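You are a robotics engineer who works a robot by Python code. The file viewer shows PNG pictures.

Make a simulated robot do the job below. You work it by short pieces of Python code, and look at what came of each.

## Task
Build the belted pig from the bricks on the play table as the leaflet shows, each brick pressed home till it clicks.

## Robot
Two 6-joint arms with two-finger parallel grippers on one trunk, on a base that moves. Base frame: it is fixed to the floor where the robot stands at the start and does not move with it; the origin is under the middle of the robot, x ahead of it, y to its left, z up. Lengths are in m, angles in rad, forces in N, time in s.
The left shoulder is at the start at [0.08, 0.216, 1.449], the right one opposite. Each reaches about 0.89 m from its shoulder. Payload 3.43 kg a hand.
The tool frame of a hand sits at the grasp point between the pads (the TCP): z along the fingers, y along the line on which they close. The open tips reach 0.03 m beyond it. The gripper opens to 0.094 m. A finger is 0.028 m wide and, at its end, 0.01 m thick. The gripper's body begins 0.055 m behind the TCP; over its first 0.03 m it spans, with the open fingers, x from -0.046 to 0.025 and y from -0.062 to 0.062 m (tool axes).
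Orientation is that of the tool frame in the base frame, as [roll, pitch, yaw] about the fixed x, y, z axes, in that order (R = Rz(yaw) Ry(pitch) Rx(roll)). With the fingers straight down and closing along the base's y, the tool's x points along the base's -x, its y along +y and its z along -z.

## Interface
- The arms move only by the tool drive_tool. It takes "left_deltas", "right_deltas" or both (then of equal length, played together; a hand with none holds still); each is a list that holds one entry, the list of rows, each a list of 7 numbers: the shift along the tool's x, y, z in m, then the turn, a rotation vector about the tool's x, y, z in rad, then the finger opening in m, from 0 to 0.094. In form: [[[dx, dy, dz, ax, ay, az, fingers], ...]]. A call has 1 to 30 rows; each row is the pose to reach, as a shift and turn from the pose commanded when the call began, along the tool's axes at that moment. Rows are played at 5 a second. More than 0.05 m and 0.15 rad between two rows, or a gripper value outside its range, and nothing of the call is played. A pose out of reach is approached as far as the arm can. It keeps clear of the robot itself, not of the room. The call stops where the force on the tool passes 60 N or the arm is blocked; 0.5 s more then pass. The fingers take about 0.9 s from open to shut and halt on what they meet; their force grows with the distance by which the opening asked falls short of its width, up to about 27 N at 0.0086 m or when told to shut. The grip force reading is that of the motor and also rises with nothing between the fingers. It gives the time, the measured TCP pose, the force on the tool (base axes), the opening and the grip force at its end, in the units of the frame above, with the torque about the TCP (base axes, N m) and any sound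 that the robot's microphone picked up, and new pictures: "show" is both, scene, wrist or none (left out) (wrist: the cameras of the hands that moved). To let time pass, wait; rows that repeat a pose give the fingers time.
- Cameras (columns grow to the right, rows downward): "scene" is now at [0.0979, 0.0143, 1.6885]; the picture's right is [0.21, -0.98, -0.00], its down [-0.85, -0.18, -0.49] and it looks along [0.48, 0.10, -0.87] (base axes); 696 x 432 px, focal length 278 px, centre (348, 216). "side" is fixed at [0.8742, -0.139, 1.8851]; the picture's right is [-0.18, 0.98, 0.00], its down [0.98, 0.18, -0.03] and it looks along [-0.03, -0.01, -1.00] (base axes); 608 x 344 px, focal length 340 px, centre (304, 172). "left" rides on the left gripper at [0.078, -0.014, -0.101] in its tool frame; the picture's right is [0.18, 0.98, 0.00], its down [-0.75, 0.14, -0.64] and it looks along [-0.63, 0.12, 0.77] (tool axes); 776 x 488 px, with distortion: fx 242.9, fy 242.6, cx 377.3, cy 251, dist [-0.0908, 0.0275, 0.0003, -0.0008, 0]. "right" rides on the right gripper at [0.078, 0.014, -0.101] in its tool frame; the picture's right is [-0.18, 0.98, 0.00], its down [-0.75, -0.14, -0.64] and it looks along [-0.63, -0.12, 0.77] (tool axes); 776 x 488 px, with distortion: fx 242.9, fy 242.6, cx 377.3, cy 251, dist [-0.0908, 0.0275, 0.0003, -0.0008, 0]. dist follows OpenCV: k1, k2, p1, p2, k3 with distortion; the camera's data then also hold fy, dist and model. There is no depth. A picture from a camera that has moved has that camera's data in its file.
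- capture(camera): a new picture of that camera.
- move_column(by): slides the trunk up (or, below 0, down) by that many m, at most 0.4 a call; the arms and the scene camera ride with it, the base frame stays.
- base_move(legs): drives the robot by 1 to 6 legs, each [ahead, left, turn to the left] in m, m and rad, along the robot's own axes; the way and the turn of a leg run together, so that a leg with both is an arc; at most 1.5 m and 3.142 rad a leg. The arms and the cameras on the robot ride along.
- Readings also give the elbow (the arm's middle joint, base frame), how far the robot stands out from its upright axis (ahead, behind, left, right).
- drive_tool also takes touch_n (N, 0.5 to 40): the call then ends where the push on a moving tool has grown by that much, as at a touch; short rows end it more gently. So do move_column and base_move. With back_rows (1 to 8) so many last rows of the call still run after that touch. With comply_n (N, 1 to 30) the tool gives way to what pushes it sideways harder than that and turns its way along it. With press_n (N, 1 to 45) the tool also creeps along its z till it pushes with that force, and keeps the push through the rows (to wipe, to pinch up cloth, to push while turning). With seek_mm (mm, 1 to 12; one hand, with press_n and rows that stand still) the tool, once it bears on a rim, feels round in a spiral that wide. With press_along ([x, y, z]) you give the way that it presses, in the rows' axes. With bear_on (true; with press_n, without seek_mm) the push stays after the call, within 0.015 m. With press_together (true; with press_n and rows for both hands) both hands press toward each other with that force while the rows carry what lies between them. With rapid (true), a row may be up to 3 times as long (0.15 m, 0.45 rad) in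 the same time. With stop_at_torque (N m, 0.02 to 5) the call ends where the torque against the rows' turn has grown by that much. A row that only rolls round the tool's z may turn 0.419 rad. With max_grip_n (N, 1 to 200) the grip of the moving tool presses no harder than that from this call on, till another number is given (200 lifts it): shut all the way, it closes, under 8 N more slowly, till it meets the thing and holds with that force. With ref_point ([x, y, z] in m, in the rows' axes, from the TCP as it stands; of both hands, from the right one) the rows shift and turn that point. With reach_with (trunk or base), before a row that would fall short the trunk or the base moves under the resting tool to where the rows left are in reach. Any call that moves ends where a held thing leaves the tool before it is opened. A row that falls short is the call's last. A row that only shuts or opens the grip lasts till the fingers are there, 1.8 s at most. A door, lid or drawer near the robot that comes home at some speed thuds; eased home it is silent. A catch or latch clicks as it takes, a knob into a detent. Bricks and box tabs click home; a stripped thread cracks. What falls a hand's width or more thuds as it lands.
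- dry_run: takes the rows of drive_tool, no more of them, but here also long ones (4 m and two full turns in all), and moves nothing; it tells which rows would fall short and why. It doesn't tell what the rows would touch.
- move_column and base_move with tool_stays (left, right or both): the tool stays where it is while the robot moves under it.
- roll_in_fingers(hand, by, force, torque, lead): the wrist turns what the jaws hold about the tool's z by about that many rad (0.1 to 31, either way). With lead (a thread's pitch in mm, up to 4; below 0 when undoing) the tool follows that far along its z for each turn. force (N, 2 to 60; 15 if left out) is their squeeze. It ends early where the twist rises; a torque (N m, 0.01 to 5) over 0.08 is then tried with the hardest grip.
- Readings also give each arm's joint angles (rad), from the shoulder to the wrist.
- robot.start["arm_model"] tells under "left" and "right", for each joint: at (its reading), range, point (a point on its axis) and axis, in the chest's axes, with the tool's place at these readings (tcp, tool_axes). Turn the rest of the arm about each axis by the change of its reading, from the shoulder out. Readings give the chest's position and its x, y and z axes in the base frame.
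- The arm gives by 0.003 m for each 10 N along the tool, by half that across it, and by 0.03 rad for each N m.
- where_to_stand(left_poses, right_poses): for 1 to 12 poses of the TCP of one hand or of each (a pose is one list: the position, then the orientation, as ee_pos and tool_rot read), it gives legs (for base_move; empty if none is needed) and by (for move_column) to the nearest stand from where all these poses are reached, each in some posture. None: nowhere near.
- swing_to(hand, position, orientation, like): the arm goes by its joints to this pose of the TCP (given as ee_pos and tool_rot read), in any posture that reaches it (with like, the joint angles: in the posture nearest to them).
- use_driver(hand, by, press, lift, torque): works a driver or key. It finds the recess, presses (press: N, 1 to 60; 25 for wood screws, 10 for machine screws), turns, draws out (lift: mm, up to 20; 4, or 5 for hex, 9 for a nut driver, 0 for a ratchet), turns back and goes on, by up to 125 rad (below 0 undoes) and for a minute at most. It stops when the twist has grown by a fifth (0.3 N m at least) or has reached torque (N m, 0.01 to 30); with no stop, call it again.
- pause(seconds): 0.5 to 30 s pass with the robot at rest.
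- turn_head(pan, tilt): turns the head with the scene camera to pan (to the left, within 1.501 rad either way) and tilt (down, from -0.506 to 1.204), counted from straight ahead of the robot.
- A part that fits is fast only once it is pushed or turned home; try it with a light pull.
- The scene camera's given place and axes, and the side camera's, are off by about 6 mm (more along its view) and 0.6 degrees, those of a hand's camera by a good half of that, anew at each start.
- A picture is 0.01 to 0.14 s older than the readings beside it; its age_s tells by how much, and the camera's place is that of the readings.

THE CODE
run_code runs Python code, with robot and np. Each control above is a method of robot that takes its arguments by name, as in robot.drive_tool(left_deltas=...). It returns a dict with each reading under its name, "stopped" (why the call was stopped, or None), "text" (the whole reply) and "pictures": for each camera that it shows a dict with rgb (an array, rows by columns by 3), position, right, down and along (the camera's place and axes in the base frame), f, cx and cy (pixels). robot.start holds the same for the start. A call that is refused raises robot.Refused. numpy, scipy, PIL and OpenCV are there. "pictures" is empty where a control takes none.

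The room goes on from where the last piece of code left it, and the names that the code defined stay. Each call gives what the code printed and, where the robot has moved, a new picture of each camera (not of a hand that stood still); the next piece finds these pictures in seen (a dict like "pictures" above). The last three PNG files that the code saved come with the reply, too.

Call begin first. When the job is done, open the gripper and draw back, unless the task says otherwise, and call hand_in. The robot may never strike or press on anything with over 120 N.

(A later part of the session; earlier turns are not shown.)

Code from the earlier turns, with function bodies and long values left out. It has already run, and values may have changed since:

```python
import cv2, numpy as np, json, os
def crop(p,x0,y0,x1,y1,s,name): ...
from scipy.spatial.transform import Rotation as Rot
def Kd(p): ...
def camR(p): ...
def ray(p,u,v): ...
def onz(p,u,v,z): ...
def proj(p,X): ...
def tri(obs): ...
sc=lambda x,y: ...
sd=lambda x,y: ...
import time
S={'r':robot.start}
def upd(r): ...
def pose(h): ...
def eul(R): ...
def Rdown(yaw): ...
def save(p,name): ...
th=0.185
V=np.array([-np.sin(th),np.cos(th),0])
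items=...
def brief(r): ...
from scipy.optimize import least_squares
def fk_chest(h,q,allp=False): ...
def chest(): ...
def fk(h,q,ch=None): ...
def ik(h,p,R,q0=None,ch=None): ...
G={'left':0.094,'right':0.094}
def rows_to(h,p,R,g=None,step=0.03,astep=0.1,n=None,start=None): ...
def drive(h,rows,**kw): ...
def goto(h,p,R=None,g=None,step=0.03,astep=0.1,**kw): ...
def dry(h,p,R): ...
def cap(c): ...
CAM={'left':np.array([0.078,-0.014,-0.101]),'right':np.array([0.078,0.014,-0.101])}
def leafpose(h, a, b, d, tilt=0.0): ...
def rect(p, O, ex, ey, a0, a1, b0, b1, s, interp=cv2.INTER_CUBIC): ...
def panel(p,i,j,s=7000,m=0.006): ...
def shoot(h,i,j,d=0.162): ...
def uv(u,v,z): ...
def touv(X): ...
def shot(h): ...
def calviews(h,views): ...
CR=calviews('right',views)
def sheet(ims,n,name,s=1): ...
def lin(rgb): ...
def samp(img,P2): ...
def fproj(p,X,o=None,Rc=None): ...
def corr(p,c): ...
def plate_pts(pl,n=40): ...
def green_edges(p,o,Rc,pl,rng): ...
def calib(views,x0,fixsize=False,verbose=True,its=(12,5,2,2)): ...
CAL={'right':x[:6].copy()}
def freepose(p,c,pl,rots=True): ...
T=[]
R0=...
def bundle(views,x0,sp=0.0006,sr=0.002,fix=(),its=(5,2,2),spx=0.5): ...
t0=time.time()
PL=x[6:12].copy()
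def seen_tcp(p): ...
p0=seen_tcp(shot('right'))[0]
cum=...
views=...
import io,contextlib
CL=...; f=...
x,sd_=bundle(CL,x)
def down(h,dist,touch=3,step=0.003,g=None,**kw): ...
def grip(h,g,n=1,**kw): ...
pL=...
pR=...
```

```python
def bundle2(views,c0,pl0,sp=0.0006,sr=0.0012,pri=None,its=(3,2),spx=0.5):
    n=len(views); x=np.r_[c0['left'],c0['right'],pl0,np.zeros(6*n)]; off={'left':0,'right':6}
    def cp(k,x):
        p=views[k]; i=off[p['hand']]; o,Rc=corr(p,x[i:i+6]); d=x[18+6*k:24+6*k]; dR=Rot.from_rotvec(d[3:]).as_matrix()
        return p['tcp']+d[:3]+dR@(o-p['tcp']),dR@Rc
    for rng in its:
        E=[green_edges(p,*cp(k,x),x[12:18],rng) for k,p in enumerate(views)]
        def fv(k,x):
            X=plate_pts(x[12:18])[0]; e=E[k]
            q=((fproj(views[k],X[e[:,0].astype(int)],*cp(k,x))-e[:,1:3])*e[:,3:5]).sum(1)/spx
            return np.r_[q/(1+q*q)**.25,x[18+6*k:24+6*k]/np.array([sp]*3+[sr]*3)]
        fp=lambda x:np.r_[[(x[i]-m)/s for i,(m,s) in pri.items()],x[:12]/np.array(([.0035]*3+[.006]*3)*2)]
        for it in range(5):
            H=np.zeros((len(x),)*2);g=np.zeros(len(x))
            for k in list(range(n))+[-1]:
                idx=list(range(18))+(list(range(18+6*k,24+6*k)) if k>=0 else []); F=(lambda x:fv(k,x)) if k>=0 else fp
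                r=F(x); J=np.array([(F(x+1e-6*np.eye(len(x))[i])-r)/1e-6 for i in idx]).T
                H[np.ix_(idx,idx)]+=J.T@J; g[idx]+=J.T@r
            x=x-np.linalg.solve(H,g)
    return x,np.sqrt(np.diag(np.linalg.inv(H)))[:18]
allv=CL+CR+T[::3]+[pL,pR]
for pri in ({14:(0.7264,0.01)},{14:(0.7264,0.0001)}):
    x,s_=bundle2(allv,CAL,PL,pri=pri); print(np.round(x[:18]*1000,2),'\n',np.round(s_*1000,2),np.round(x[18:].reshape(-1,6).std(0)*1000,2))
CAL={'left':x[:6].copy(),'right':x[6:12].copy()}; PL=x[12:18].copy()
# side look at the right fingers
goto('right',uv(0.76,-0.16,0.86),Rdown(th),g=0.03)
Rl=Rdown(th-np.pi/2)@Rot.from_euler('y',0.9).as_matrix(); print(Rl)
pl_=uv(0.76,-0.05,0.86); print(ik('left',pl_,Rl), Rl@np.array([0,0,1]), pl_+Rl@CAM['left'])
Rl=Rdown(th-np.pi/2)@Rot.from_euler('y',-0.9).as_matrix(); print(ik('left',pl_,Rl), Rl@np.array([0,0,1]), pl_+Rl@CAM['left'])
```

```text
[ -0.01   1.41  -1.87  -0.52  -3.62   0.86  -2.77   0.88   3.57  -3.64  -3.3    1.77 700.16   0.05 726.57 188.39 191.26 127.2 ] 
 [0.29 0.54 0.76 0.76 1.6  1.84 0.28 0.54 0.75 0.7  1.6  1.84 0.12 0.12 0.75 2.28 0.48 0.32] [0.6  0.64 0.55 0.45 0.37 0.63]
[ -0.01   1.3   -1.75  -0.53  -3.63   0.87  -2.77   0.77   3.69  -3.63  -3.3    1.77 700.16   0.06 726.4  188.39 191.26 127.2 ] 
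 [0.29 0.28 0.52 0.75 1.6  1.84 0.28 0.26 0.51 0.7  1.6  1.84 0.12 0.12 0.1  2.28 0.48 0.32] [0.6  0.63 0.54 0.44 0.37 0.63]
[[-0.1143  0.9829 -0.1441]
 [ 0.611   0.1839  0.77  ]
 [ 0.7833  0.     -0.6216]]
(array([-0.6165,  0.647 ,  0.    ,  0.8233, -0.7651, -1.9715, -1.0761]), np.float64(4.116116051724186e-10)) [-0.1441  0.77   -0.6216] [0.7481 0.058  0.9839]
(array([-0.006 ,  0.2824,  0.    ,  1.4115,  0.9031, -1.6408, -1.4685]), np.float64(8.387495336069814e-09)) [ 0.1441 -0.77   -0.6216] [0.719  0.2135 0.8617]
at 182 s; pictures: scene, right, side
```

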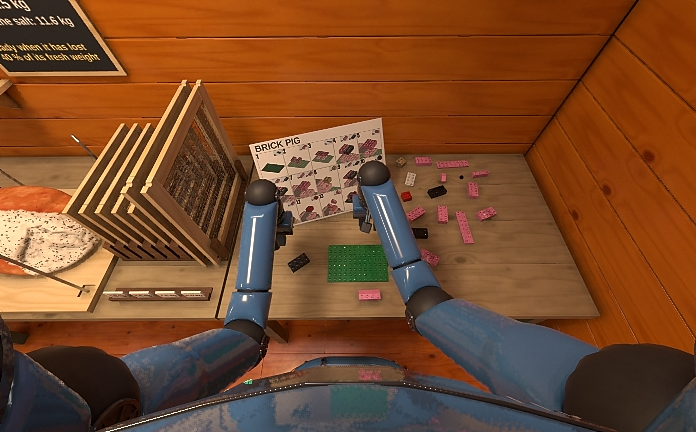

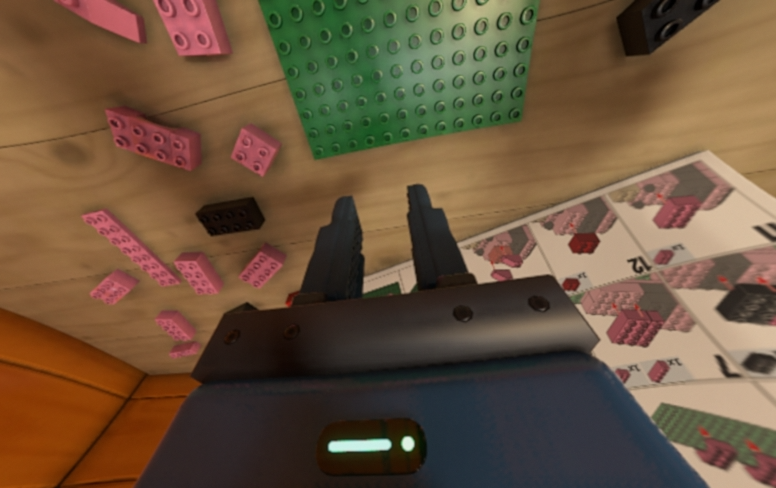

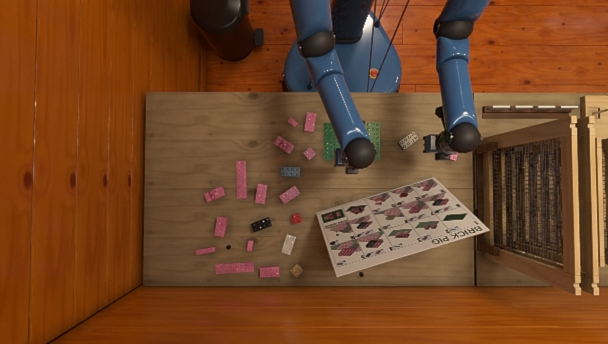

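```python
def fix(p):
    # picture with the calibrated camera pose
    o,Rc=corr(p,CAL[p['hand']]); q=dict(p); q['raw']=(p['position'],p['right'],p['down'],p['along'])
    q['position']=o;q['right'],q['down'],q['along']=Rc.T; return q
def look(h): return fix(shot(h))
tp=PL[3]; PU=np.array([np.cos(tp),np.sin(tp),0]);PV=np.array([-np.sin(tp),np.cos(tp),0])
goto('right',uv(0.72,-0.16,0.85),Rdown(th),g=0.03)
Rl=Rdown(th-np.pi/2)@Rot.from_euler('y',-0.9).as_matrix()
goto('left',uv(0.72,0.03,0.84),Rl,g=0.094); goto('left',uv(0.72,-0.055,0.81),Rl)
a=look('left'); tcp,Rt=pose('right')
A=rect(a,tcp+Rt@[0,0.025,0],Rt[:,0],-Rt[:,2],-0.04,0.04,-0.05,0.03,8000)
goto('left',uv(0.72,0.0,0.81),Rl)
goto('right',uv(0.72,-0.16,0.85),Rdown(th+np.pi/2),g=0.03)
goto('left',uv(0.72,-0.055,0.81),Rl)
b=look('left'); tcp,Rt=pose('right'); print(Rt)
B=rect(b,tcp+Rt@[-0.014*np.sign((Rt[:,0]@-V)),0,0],Rt[:,1],-Rt[:,2],-0.04,0.04,-0.05,0.03,8000)
for im in (A,B):
    for k in range(0,640,80): im[k,::4]=255; im[::4,k]=255
save(np.hstack([A,B]),'a.png'); save(a,'b.png')
```

```text
goto left stopped None err [-0.0015 -0.001   0.0027] 0.004
[[ 0.1867 -0.9824 -0.002 ]
 [-0.9824 -0.1867 -0.0034]
 [ 0.003   0.0026 -1.    ]]
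at 194 s; pictures: scene, right, left, side, a.png, b.png
```

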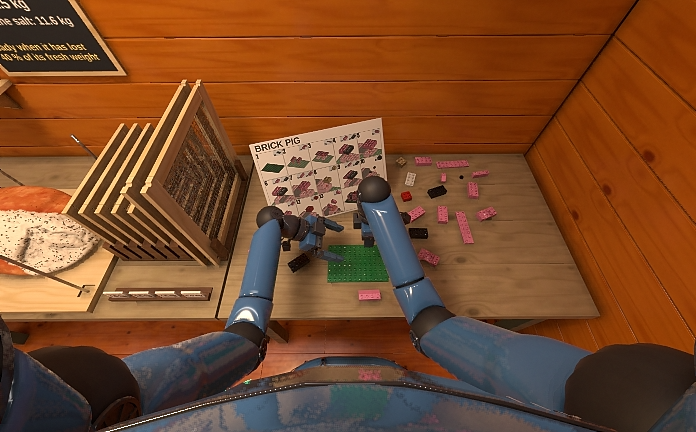

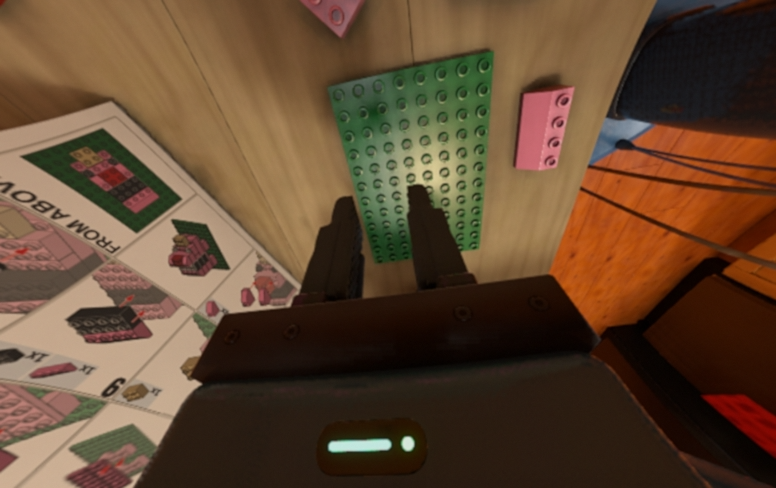

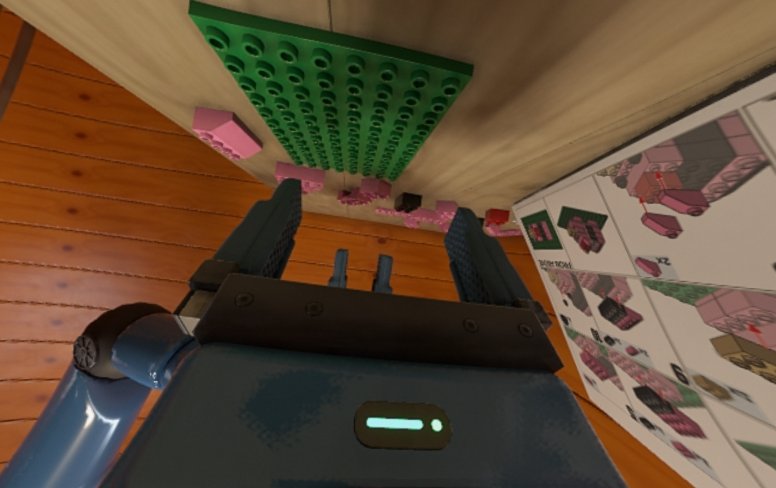

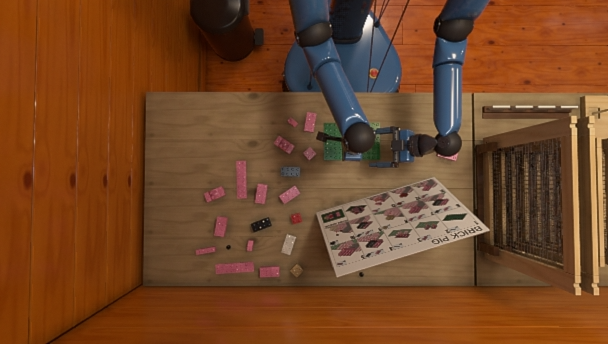

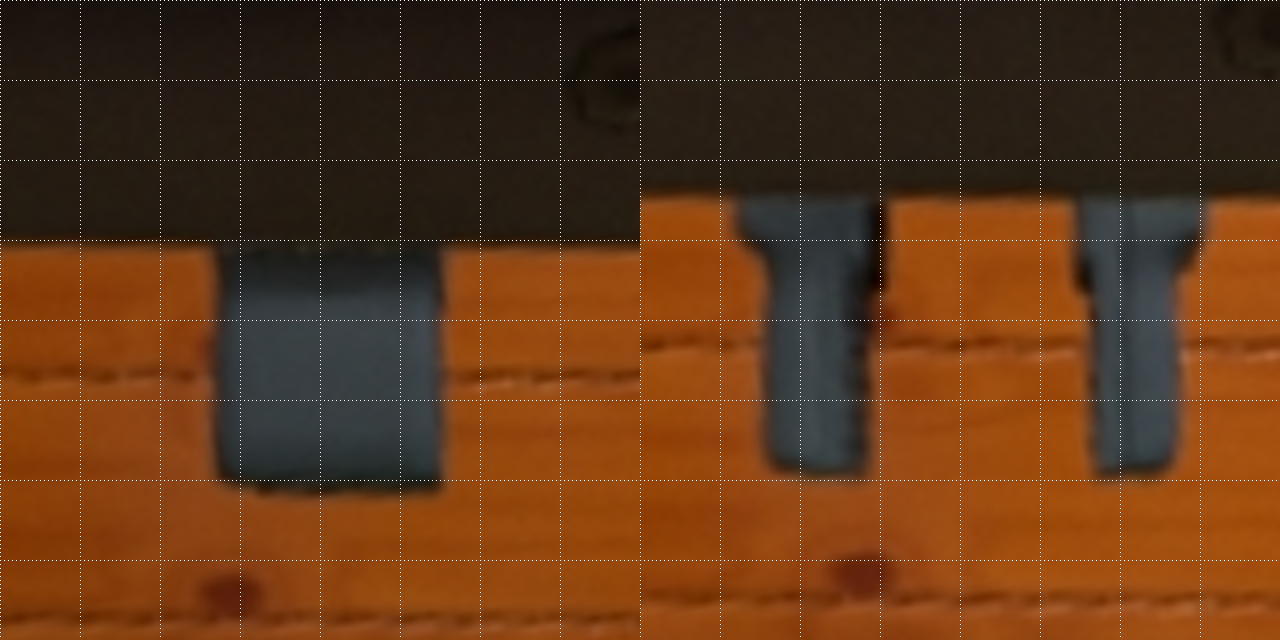

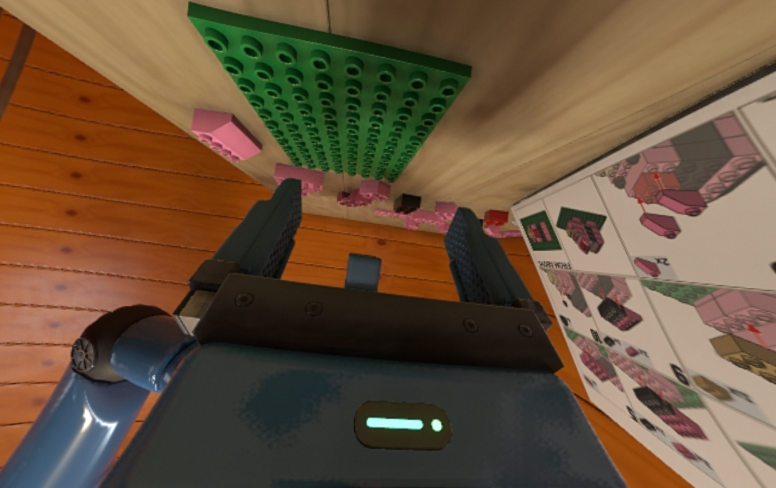

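```python
def locate(p,pl=None):
    # refine the camera pose of picture p on the baseplate's top edges (world = plate fixed)
    pl=PL if pl is None else pl
    o=np.array(p['position']);Rc=camR(p); d=np.zeros(6)
    def g(d):
        dR=Rot.from_rotvec(d[3:]).as_matrix(); return p['tcp']+d[:3]+dR@(o-p['tcp']),dR@Rc
    for rng in (5,2,2):
        e=green_edges(p,*g(d),pl,rng)
        if len(e)<5: return p
        X=plate_pts(pl)[0][e[:,0].astype(int)]
        def f(d):
            q=((fproj(p,X,*g(d))-e[:,1:3])*e[:,3:5]).sum(1)/0.5
            return np.r_[q/(1+q*q)**.25,d[:3]/0.001,d[3:]/0.001]
        s=least_squares(f,d,x_scale=1e-3); d=s.x
    q=dict(p); q['position'],R2=g(d); q['right'],q['down'],q['along']=R2.T; q['tcp']=p['tcp']+d[:3]; q['Rt']=Rot.from_rotvec(d[3:]).as_matrix()@p['Rt']
    q['d']=d;q['n']=len(e);q['rms']=np.sqrt(np.mean(s.fun[:-6]**2))*.5; q['sd']=np.sqrt(np.diag(np.linalg.inv(s.jac.T@s.jac)))
    return q
a2=locate(a); print(a2['d'],a2['n'],a2['rms'])
C=PL[:3]
A=rect(a2,C+PV*0.088,PU,np.array([0,0,1.]),-0.035,0.035,-0.015,0.015,20000)
B=rect(a2,C+PV*0.0957,PU,np.array([0,0,1.]),-0.035,0.035,-0.015,0.015,20000)
for im in (A,B):
    for k in range(0,600,100): im[k,::4]=255
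    for k in range(0,1400,100): im[::4,k]=255
save(np.vstack([A,B]),'a.png')
goto('left',uv(0.72,0.05,0.84),Rl); goto('left',uv(0.72,0.12,0.86),Rdown(th))
SV=[]
for u,v in ((0.66,-0.3),(0.80,-0.33),(0.80,-0.5),(0.88,-0.55),(0.88,-0.38)):
    p=uv(u,v,0.815); q,e=ik('right',p,Rdown(th))
    if e>1e-3: print('unreach',u,v); continue
    goto('right',p,Rdown(th),g=0.094); SV.append(look('right'))
sheet([p['rgb'][:330] for p in SV],2,'b.png')
```

```text
[ 0.0008  0.0026  0.0001 -0.      0.      0.0001] 105 0.42162398517595606
goto left stopped None err [-0.0007 -0.0002 -0.0036] 0.009
unreach 0.88 -0.55
at 208 s; pictures: scene, right, left, side, a.png, b.png
```

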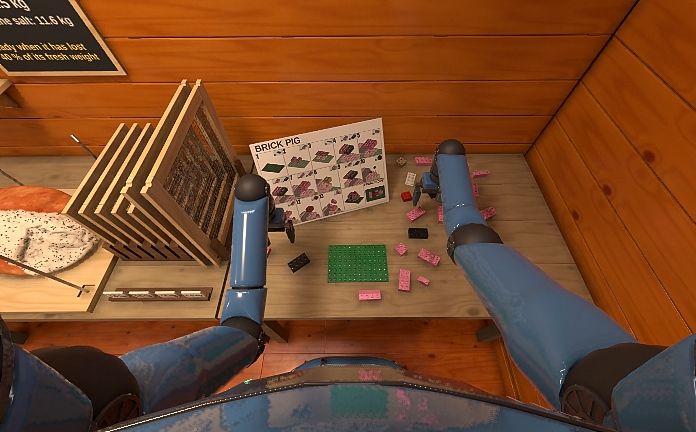

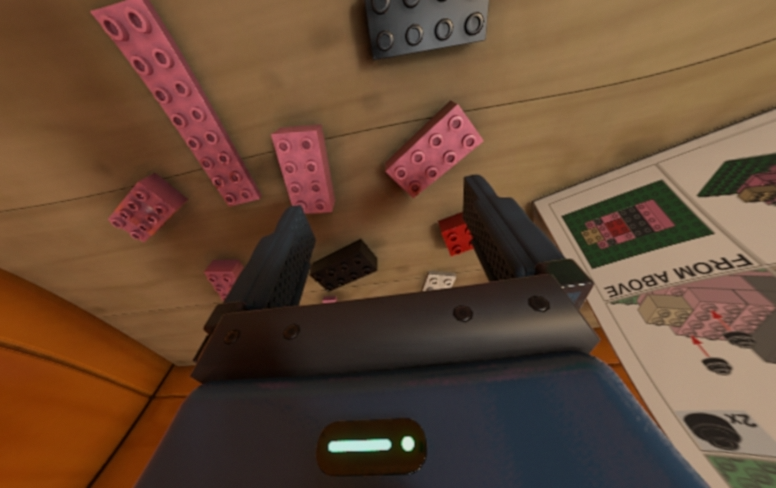

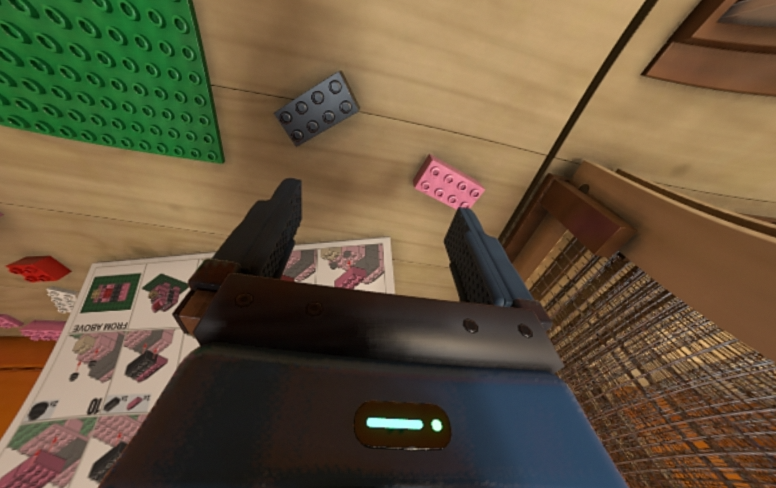

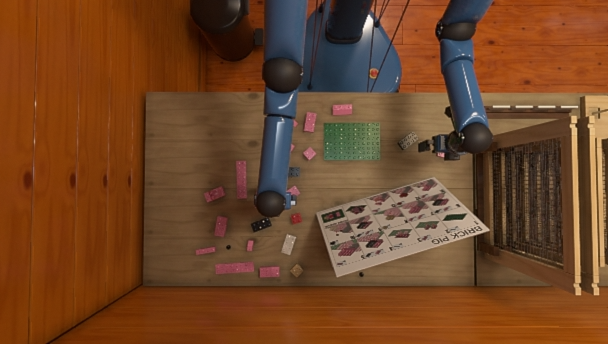

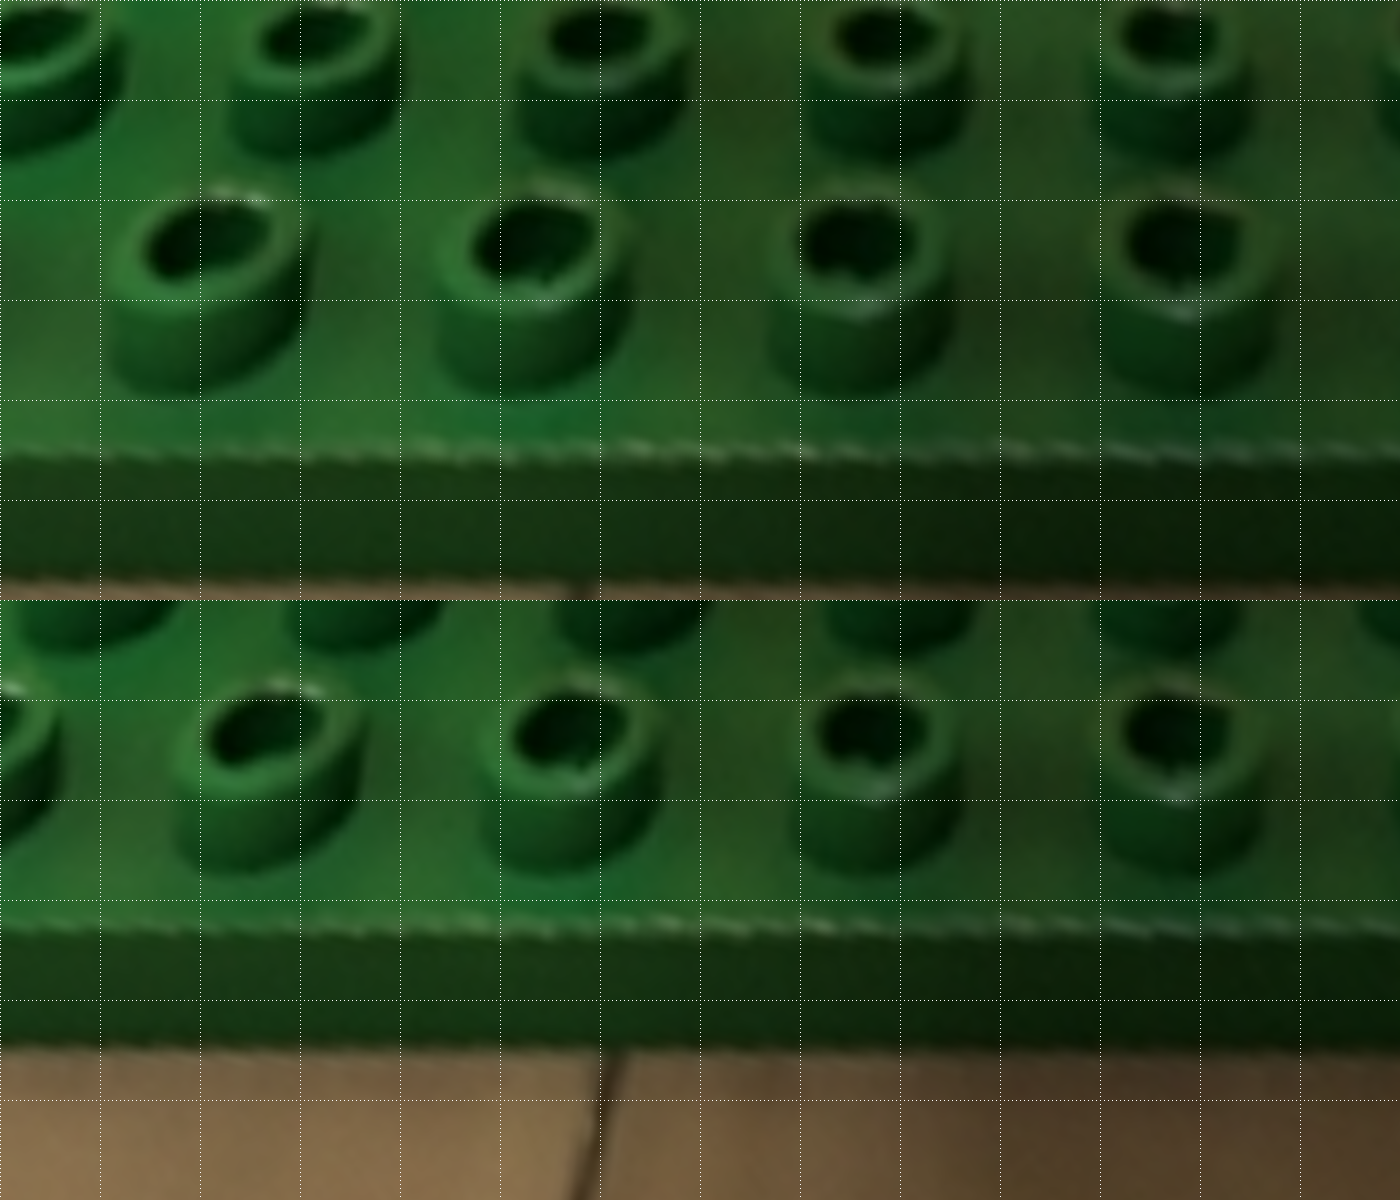

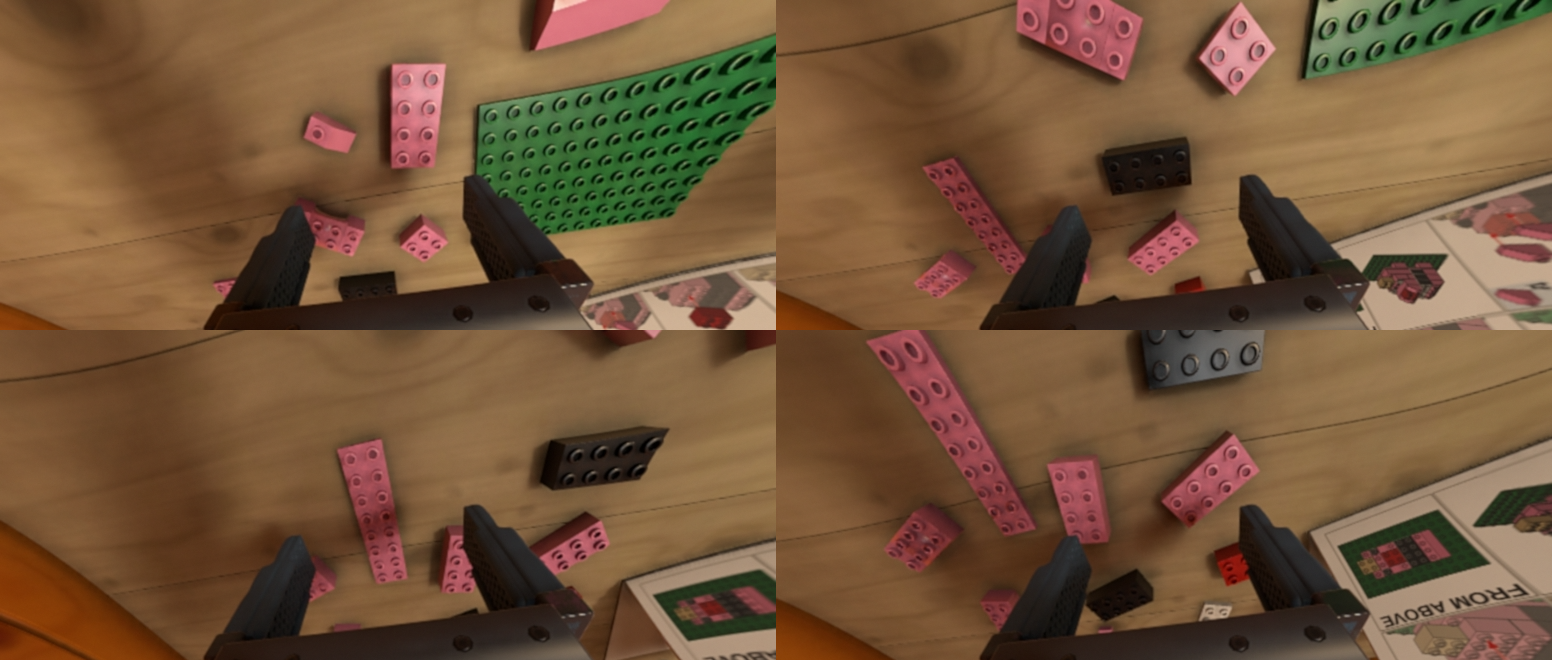

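```python
open('vis.py','w').write(r'''
from scipy.spatial import ConvexHull
def T4(R=None,t=None):
    M=np.eye(4)
    if R is not None: M[:3,:3]=R
    if t is not None: M[:3,3]=t
    return M
def Tz(x,y,z,yaw): return T4(Rot.from_euler('z',yaw).as_matrix(),[x,y,z])
def tf(M,X): return np.asarray(X)@M[:3,:3].T+M[:3,3]
inv=np.linalg.inv
def hull(P):
    e=ConvexHull(np.array(P,float)).equations; return np.unique(np.round(e,7),axis=0)
def boxv(x0,x1,y0,y1,z0,z1): return [[x,y,z] for x in(x0,x1) for y in(y0,y1) for z in(z0,z1)]
SH=0.0045; SR=0.0047; BH=0.0192; PH=0.0064; CLR=0.0002
def studhull(x,y,z): return hull([[x+SR*1.05*np.cos(a),y+SR*1.05*np.sin(a),zz] for a in np.arange(8)*np.pi/4 for zz in(z,z+SH)])
def mkpart(kind,nx=0,ny=0,h=BH,clr=CLR):
    # local: origin bottom centre, X has nx studs, Y has ny; slopes fall toward +X
    a=nx*0.008-clr;b=ny*0.008-clr
    if kind=='round':
        r=0.008-clr; n=24; an=np.arange(n+1)*2*np.pi/n
        sol=[hull([[r*np.cos(t),r*np.sin(t),z] for t in an[:-1] for z in(0,h)])]; studs=[(0,0,h)]
        ed=[([r*np.cos(an[i]),r*np.sin(an[i]),z],[r*np.cos(an[i+1]),r*np.sin(an[i+1]),z]) for i in range(n) for z in (0,h)]
    else:
        if kind=='slope': prof=[(-a,0),(a,0),(a,LIP),(0,h),(-a,h)]
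        else: prof=[(-a,0),(a,0),(a,h),(-a,h)]
        sol=[hull([[x,y,z] for x,z in prof for y in(-b,b)])]; ed=[]
        for i,(x,z) in enumerate(prof):
            x2,z2=prof[(i+1)%len(prof)]; ed.append(([x,-b,z],[x,b,z]))
            for y in(-b,b): ed.append(([x,y,z],[x2,y,z2]))
        if kind=='arch':
            ed=[e for e in ed if not(e[0][2]==0 and e[1][2]==0 and e[0][0]==e[1][0])]
            for x in(-a,a): ed+= [([x,-b,0],[x,-0.0165,0]),([x,0.0165,0],[x,b,0])]
        studs=[((i-(nx-1)/2)*.016,(j-(ny-1)/2)*.016,h) for i in range(1 if kind=='slope' else nx) for j in range(ny)]
    X=[];D=[];I=[]
    for k,(p,q) in enumerate(ed):
        p=np.array(p,float);q=np.array(q,float);L=np.linalg.norm(q-p)
        ts=[.5] if L<0.005 else np.linspace(0.0018/L,1-0.0018/L,max(2,int(L/(0.0016 if L<0.1 else 0.003))))
        for t in ts: X.append(p+(q-p)*t);D.append((q-p)/L);I.append(k)
    return dict(kind=kind,nx=nx,ny=ny,h=h,sol=sol,ssol=[studhull(*s) for s in studs] if nx*ny<50 else [],studs=np.array(studs),ed=np.array(ed,float),X=np.array(X),D=np.array(D),I=np.array(I))
LIP=0.0045
def hand_solids(gap):
    g=gap/2; s=[]
    for k in(-1,1):
        s.append(hull(boxv(-.0147,.0147,k*(g-.0005),k*(g+.0115),0.0,.0305)))
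        s.append(hull(boxv(-.0155,.0155,k*(g-.0005),k*(g+.016),-.06,.003)))
    s.append(hull(boxv(-.046,.027,-.064,.064,-.09,-.053)))
    return s
def blocked(o,X,eqs,eps=0.0004):
    # is the segment from o to each X cut by a convex solid (same frame)?
    d=X-o; L=np.linalg.norm(d,axis=1); out=np.zeros(len(X),bool)
    for e in eqs:
        num=-(e[:,:3]@o+e[:,3]); den=d@e[:,:3].T
        with np.errstate(divide='ignore',invalid='ignore'): t=num/den
        t0=np.max(np.where(den<0,t,0),1); t1=np.min(np.where(den>0,t,1),1)
        out|=((t1-t0)*L>eps)&~np.any((np.abs(den)<1e-12)&(num<0),1)
    return out
def visible(p,X,objs):
    o=np.array(p['position']); v=np.ones(len(X),bool)
    for part,M in objs:
        Mi=inv(M); v&=~blocked(tf(Mi,o),tf(Mi,X),part['sol']+part.get('ssol',[]))
    return v
def handobj(p): return (dict(sol=hand_solids(p['gap'])),T4(p['Rt'],p['tcp']))
def measure(p,X,D,rng,thr=7):
    a=fproj(p,X); t=fproj(p,X+D*1e-4)-a; ln=np.linalg.norm(t,axis=1); t/=np.maximum(ln,1e-9)[:,None]; n=np.c_[-t[:,1],t[:,0]]
    ss=np.arange(-rng-2,rng+2.01,0.25); img=p['rgb'].astype(float)
    pr=np.mean([samp(img,a[:,None,:]+ss[None,:,None]*n[:,None,:]+w*t[:,None,:]) for w in(-1,0,1)],0)
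    dd=pr[:,6:]-pr[:,:-6]; ch=dd-dd.mean(2,keepdims=True)
    g=np.sqrt((dd**2).sum(2)/3+2*(ch**2).sum(2)); s=ss[3:-3]
    w=g*np.exp(-.5*(s/(rng*.9))**2); w[:,:4]=0;w[:,-4:]=0
    pk=(g>=np.roll(g,1,1))&(g>=np.roll(g,-1,1)); m=np.argmax(w*pk,1); m=np.clip(m,4,len(s)-5); k=np.arange(len(X))
    W=np.stack([g[k,m+i] for i in range(-4,5)],1); gm=g[k,m]; W=np.maximum(W-0.6*gm[:,None],0)
    e=s[m]+0.25*(W*np.arange(-4,5)).sum(1)/np.maximum(W.sum(1),1e-9)
    ok=(gm>thr)&pk[k,m]&(a[:,0]>6)&(a[:,0]<769)&(a[:,1]>6)&(a[:,1]<481)&(ln>0.04)
    return ok,a+e[:,None]*n,n,np.minimum(1,gm/35)
def fitrigid(p,objs,others,piv,sig,rngs=(6,3,2,1.5),axes=np.eye(3),extra=None):
    # objs move together by d=(shift,turn about piv) along axes; sig = prior sigmas. Gives the 4x4 motion.
    sig=np.array(sig,float); d=np.zeros(6)
    def Mv(d):
        R=Rot.from_rotvec(axes@d[3:]).as_matrix(); return T4(R,piv+axes@d[:3]-R@piv)
    X0=np.vstack([tf(M,pt['X']) for pt,M in objs]); D0=np.vstack([pt['D']@M[:3,:3].T for pt,M in objs])
    keep=np.ones(len(X0),bool) if extra is None else extra(X0,D0)
    X0=X0[keep];D0=D0[keep]
    for rng in rngs:
        Md=Mv(d); X=tf(Md,X0); v=visible(p,X,[(pt,Md@M) for pt,M in objs]+list(others))
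        v&=((X-p['position'])@camR(p))[:,2]>0.03
        if v.sum()<4: return np.eye(4),dict(n=0,rms=9,d=d,sd=sig)
        ok,q,n,w=measure(p,X[v],D0[v]@Md[:3,:3].T,rng); Xs=X0[v][ok];q=q[ok];n=n[ok];w=w[ok]
        sc=max(0.4,rng/5)
        def res(d): return ((fproj(p,tf(Mv(d),Xs))-q)*n).sum(1)
        for it in range(6):
            r=res(d); J=np.array([(res(d+1e-6*np.eye(6)[i])-r)/1e-6 for i in range(6)]).T
            W=w/(1+(r/sc)**2)/1.0**2
            H=J.T@(J*W[:,None])+np.diag(1/sig**2); d=d-np.linalg.solve(H,J.T@(W*r)+d/sig**2)
    r=res(d)
    return Mv(d),dict(n=len(r),nv=int(v.sum()),inl=float(np.mean(np.abs(r)<.7)) if len(r) else 0,rms=float(np.median(np.abs(r))) if len(r) else 9,d=d,sd=np.sqrt(np.diag(inv(H))),q=q,r=r)
def overlay(p,groups,others=(),box=None,s=5,studs=True,pad=25):
    allo=[o for g,c in groups for o in g]+list(others)
    if box is None:
        a=np.vstack([fproj(p,tf(M,pt['X'])) for pt,M in groups[0][0]]); lo=a.min(0)-pad;hi=a.max(0)+pad
        box=[int(max(0,lo[0])),int(max(0,lo[1])),int(min(776,hi[0])),int(min(488,hi[1]))]
    x0,y0,x1,y1=box; im=cv2.resize(np.ascontiguousarray(p['rgb'][y0:y1,x0:x1]),None,fx=s,fy=s,interpolation=cv2.INTER_CUBIC)
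    for g,c in groups:
        for pt,M in g:
            X=pt['X']
            if studs:
                an=np.arange(12)*np.pi/6; X=np.vstack([X]+[st+np.c_[SR*.66*np.cos(an),SR*.66*np.sin(an),np.full(12,SH+1e-4)] for st in pt['studs']])
            X=tf(M,X); X=X[visible(p,X,allo)&(((X-p['position'])@camR(p))[:,2]>0.03)]
            for u,v in fproj(p,X): cv2.circle(im,(int(round((u-x0+.5)*s-.5)),int(round((v-y0+.5)*s-.5))),1,c,-1)
    return im
def side(ims,name):
    H=max(i.shape[0] for i in ims); save(np.hstack([np.pad(i,((0,H-i.shape[0]),(0,4),(0,0))) for i in ims]),name)
def ontable(p,part,M,others=(),wide=True):
    best=None
    for dx,dy,da in ([(0,0,0)]+([(a,b,c) for a in(-.005,.005) for b in(-.005,.005) for c in (-.08,.08)] if wide else [])):
        M0=T4(None,[dx,dy,0])@M@Tz(0,0,0,da)
        Md,i=fitrigid(p,[(part,M0)],[handobj(p)]+list(others),M0[:3,3],[.02,.02,.0005,1e-4,1e-4,.3],rngs=(9,6,3,2,1.5) if wide else (4,2,1.5))
        sc=i['n']*i.get('inl',0)
        if best is None or sc>best[0]: best=(sc,Md@M0,i)
    return best[1],best[2]
def yawof(M): return float(np.arctan2(M[1,0],M[0,0]))
''')
exec(open('vis.py').read())
# nominal mounts, then calibrated ones
MNT={};NOM={}
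for h,vs in(('left',CL),('right',CR+T)):
    Ms=[inv(T4(p['Rt'],p['tcp']))@T4(camR(p),p['position']) for p in vs]
    NOM[h]=T4(Rot.from_matrix([m[:3,:3] for m in Ms]).mean().as_matrix(),np.mean([m[:3,3] for m in Ms],0))
    print(h,np.std([m[:3,3] for m in Ms],0)*1000)
    MNT[h]=NOM[h]@T4(Rot.from_rotvec(CAL[h][3:]).as_matrix(),CAL[h][:3]); print(MNT[h])
def look(h):
    p=dict(cap(h)); Tt=T4(camR(p),p['position'])@inv(NOM[h]); Tc=Tt@MNT[h]
    p.update(hand=h,tcp=Tt[:3,3],Rt=Tt[:3,:3],Tt=Tt,position=Tc[:3,3],right=Tc[:3,0],down=Tc[:3,1],along=Tc[:3,2],gap=S['r'][h+'_finger_gap']); return p
PART=dict(b24=mkpart('box',2,4),arch=mkpart('arch',2,4),p28=mkpart('box',2,8,PH),b14=mkpart('box',1,4),b22=mkpart('box',2,2),s24=mkpart('slope',2,4),s21=mkpart('slope',2,1),eye=mkpart('round',1,1,PH),base=mkpart('box',8,12,PH,clr=0.00035))
for p in SV: p['gap']=0.094
# yaw = direction of the part's local X, against U
def guess(name,k,a): 
    X=onz(*sd(*items[name]),0.735); return Tz(X[0]-0.002,X[1]+0.005,0.72,th+a)
ims=[]
for nm,k,a,p in (('2x4 a','b24',np.pi/2-0.17,SV[0]),('blk a','b24',0,SV[1]),('long a','p28',np.pi/2+0.03,SV[2]),('2x4 c','b24',0.55,SV[3])):
    M,i=ontable(p,PART[k],guess(nm,k,a)); print(nm,touv(M[:3,3]),yawof(M)-th,i['n'],i['inl'],i['rms'],i['d']*1000)
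    ims.append(overlay(p,[([(PART[k],M)],(0,255,255))],[handobj(p)],s=4,pad=12))
side(ims,'a.png')
```

```text
left [1.1382 1.1444 0.6322]
[[ 0.1812 -0.7533 -0.6322  0.0775]
 [ 0.9834  0.1405  0.1144 -0.0146]
 [ 0.0026 -0.6425  0.7663 -0.1029]
 [ 0.      0.      0.      1.    ]]
right [0.8758 0.8541 0.896 ]
[[-0.1875 -0.7507 -0.6334  0.0749]
 [ 0.9823 -0.1427 -0.1217  0.0109]
 [ 0.001  -0.645   0.7642 -0.0988]
 [ 0.      0.      0.      1.    ]]
2x4 a [ 0.6258 -0.2718  0.7196] 1.4098535725023762 185 0.7351351351351352 0.3911985737971694 [ -1.4226   4.6109  -0.4099   0.0018  -0.0004 -70.9428]
blk a [ 0.7929 -0.3382  0.7195] -0.03320653083388958 173 0.9826589595375722 0.16712716465018085 [  1.1128   0.9106  -0.4955   0.0003  -0.0005 -33.2065]
long a [ 0.8196 -0.5044  0.7203] 1.602314568536298 183 0.8961748633879781 0.1641696968697802 [ 2.0721 -0.3075  0.2742 -0.0001 -0.0007  1.5182]
2x4 c [ 0.8701 -0.3406  0.7204] 0.5948355627524107 177 0.9887005649717514 0.25582891071572367 [  5.7224   5.1114   0.438    0.0006  -0.001  124.8356]
at 208 s; pictures: a.png
```

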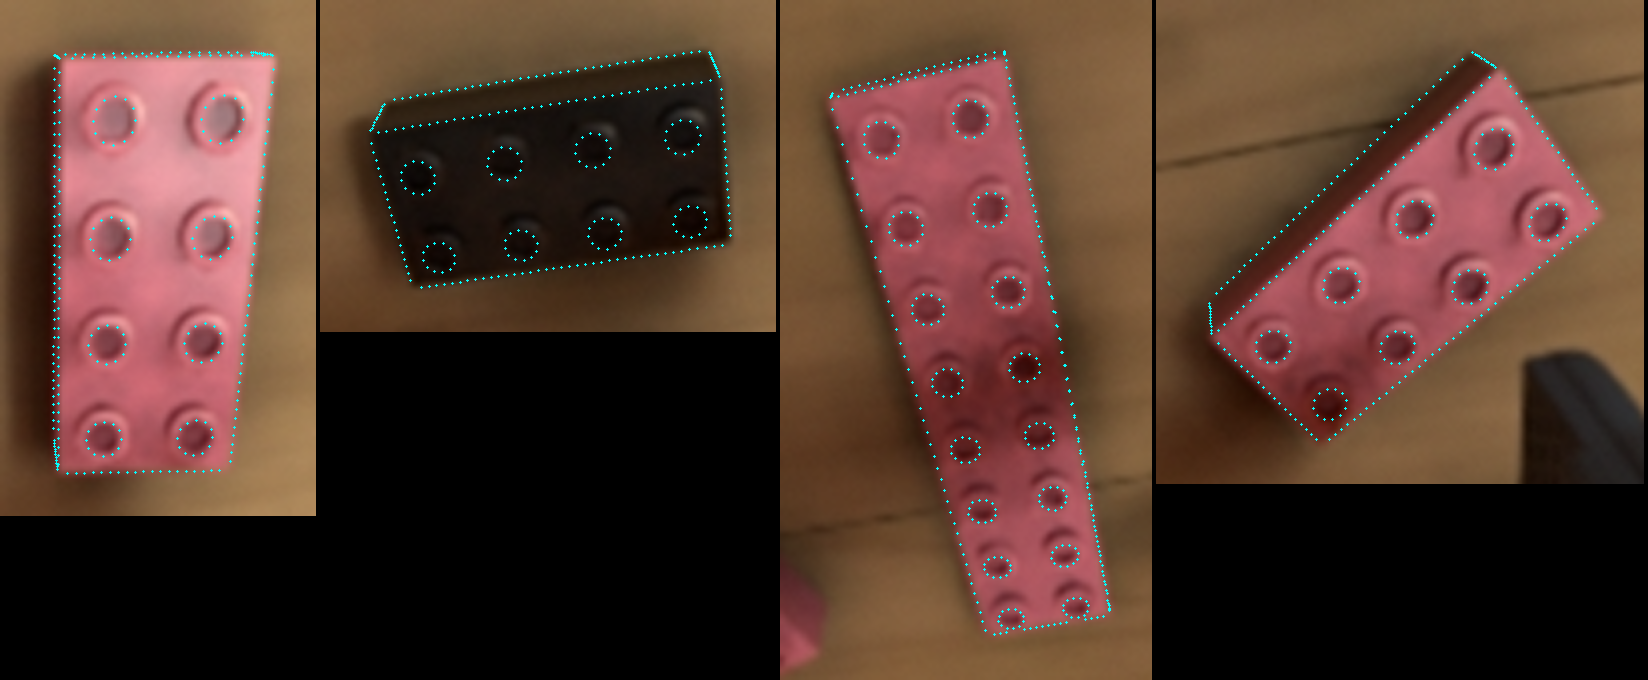

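```python
goto('right',uv(0.72,-0.45,0.85),Rdown(th))
BV=[]
for u,v,yaw,ti in ((0.72,0.1,-1.57,0),(0.72,0.1,-2.3,0),(0.72,0.1,-2.3,-0.6),(0.72,0.1,-1.57,-0.8)):
    R=Rdown(th+yaw)@Rot.from_euler('y',ti).as_matrix(); p=uv(u,v,0.86); q,e=ik('left',p,R); print(q,e)
    if e<1e-3: goto('left',p,R); BV.append(look('left'))
sheet([np.ascontiguousarray(p['rgb'][::-1,::-1]) for p in BV],2,'a.png')
ps=cap('side'); crop(ps,260,0,440,110,6,'b.png')
for z in (0.15,0.25,0.35): print(z,touv(onz(ps,345,43,z)))
```

```text
[-0.0331  0.2069  0.      1.7614 -0.     -1.9687 -1.5346] 6.343282430024379e-10
[-0.033   0.2059  0.      1.7634  0.0001 -1.9693 -2.2645] 1.1480078994880212e-10
[ 0.1516  0.3764  0.      1.3341  0.4765 -2.0071 -2.2716] 0.043819524886133165
[ 0.312   0.2292  0.      1.5334  0.8164 -1.9248 -1.6467] 1.4604877574596199e-13
0.15 [ 0.1077 -0.0824  0.15  ]
0.25 [ 0.1495 -0.0948  0.25  ]
0.35 [ 0.1914 -0.1072  0.35  ]
at 218 s; pictures: scene, right, left, side, a.png, b.png
```

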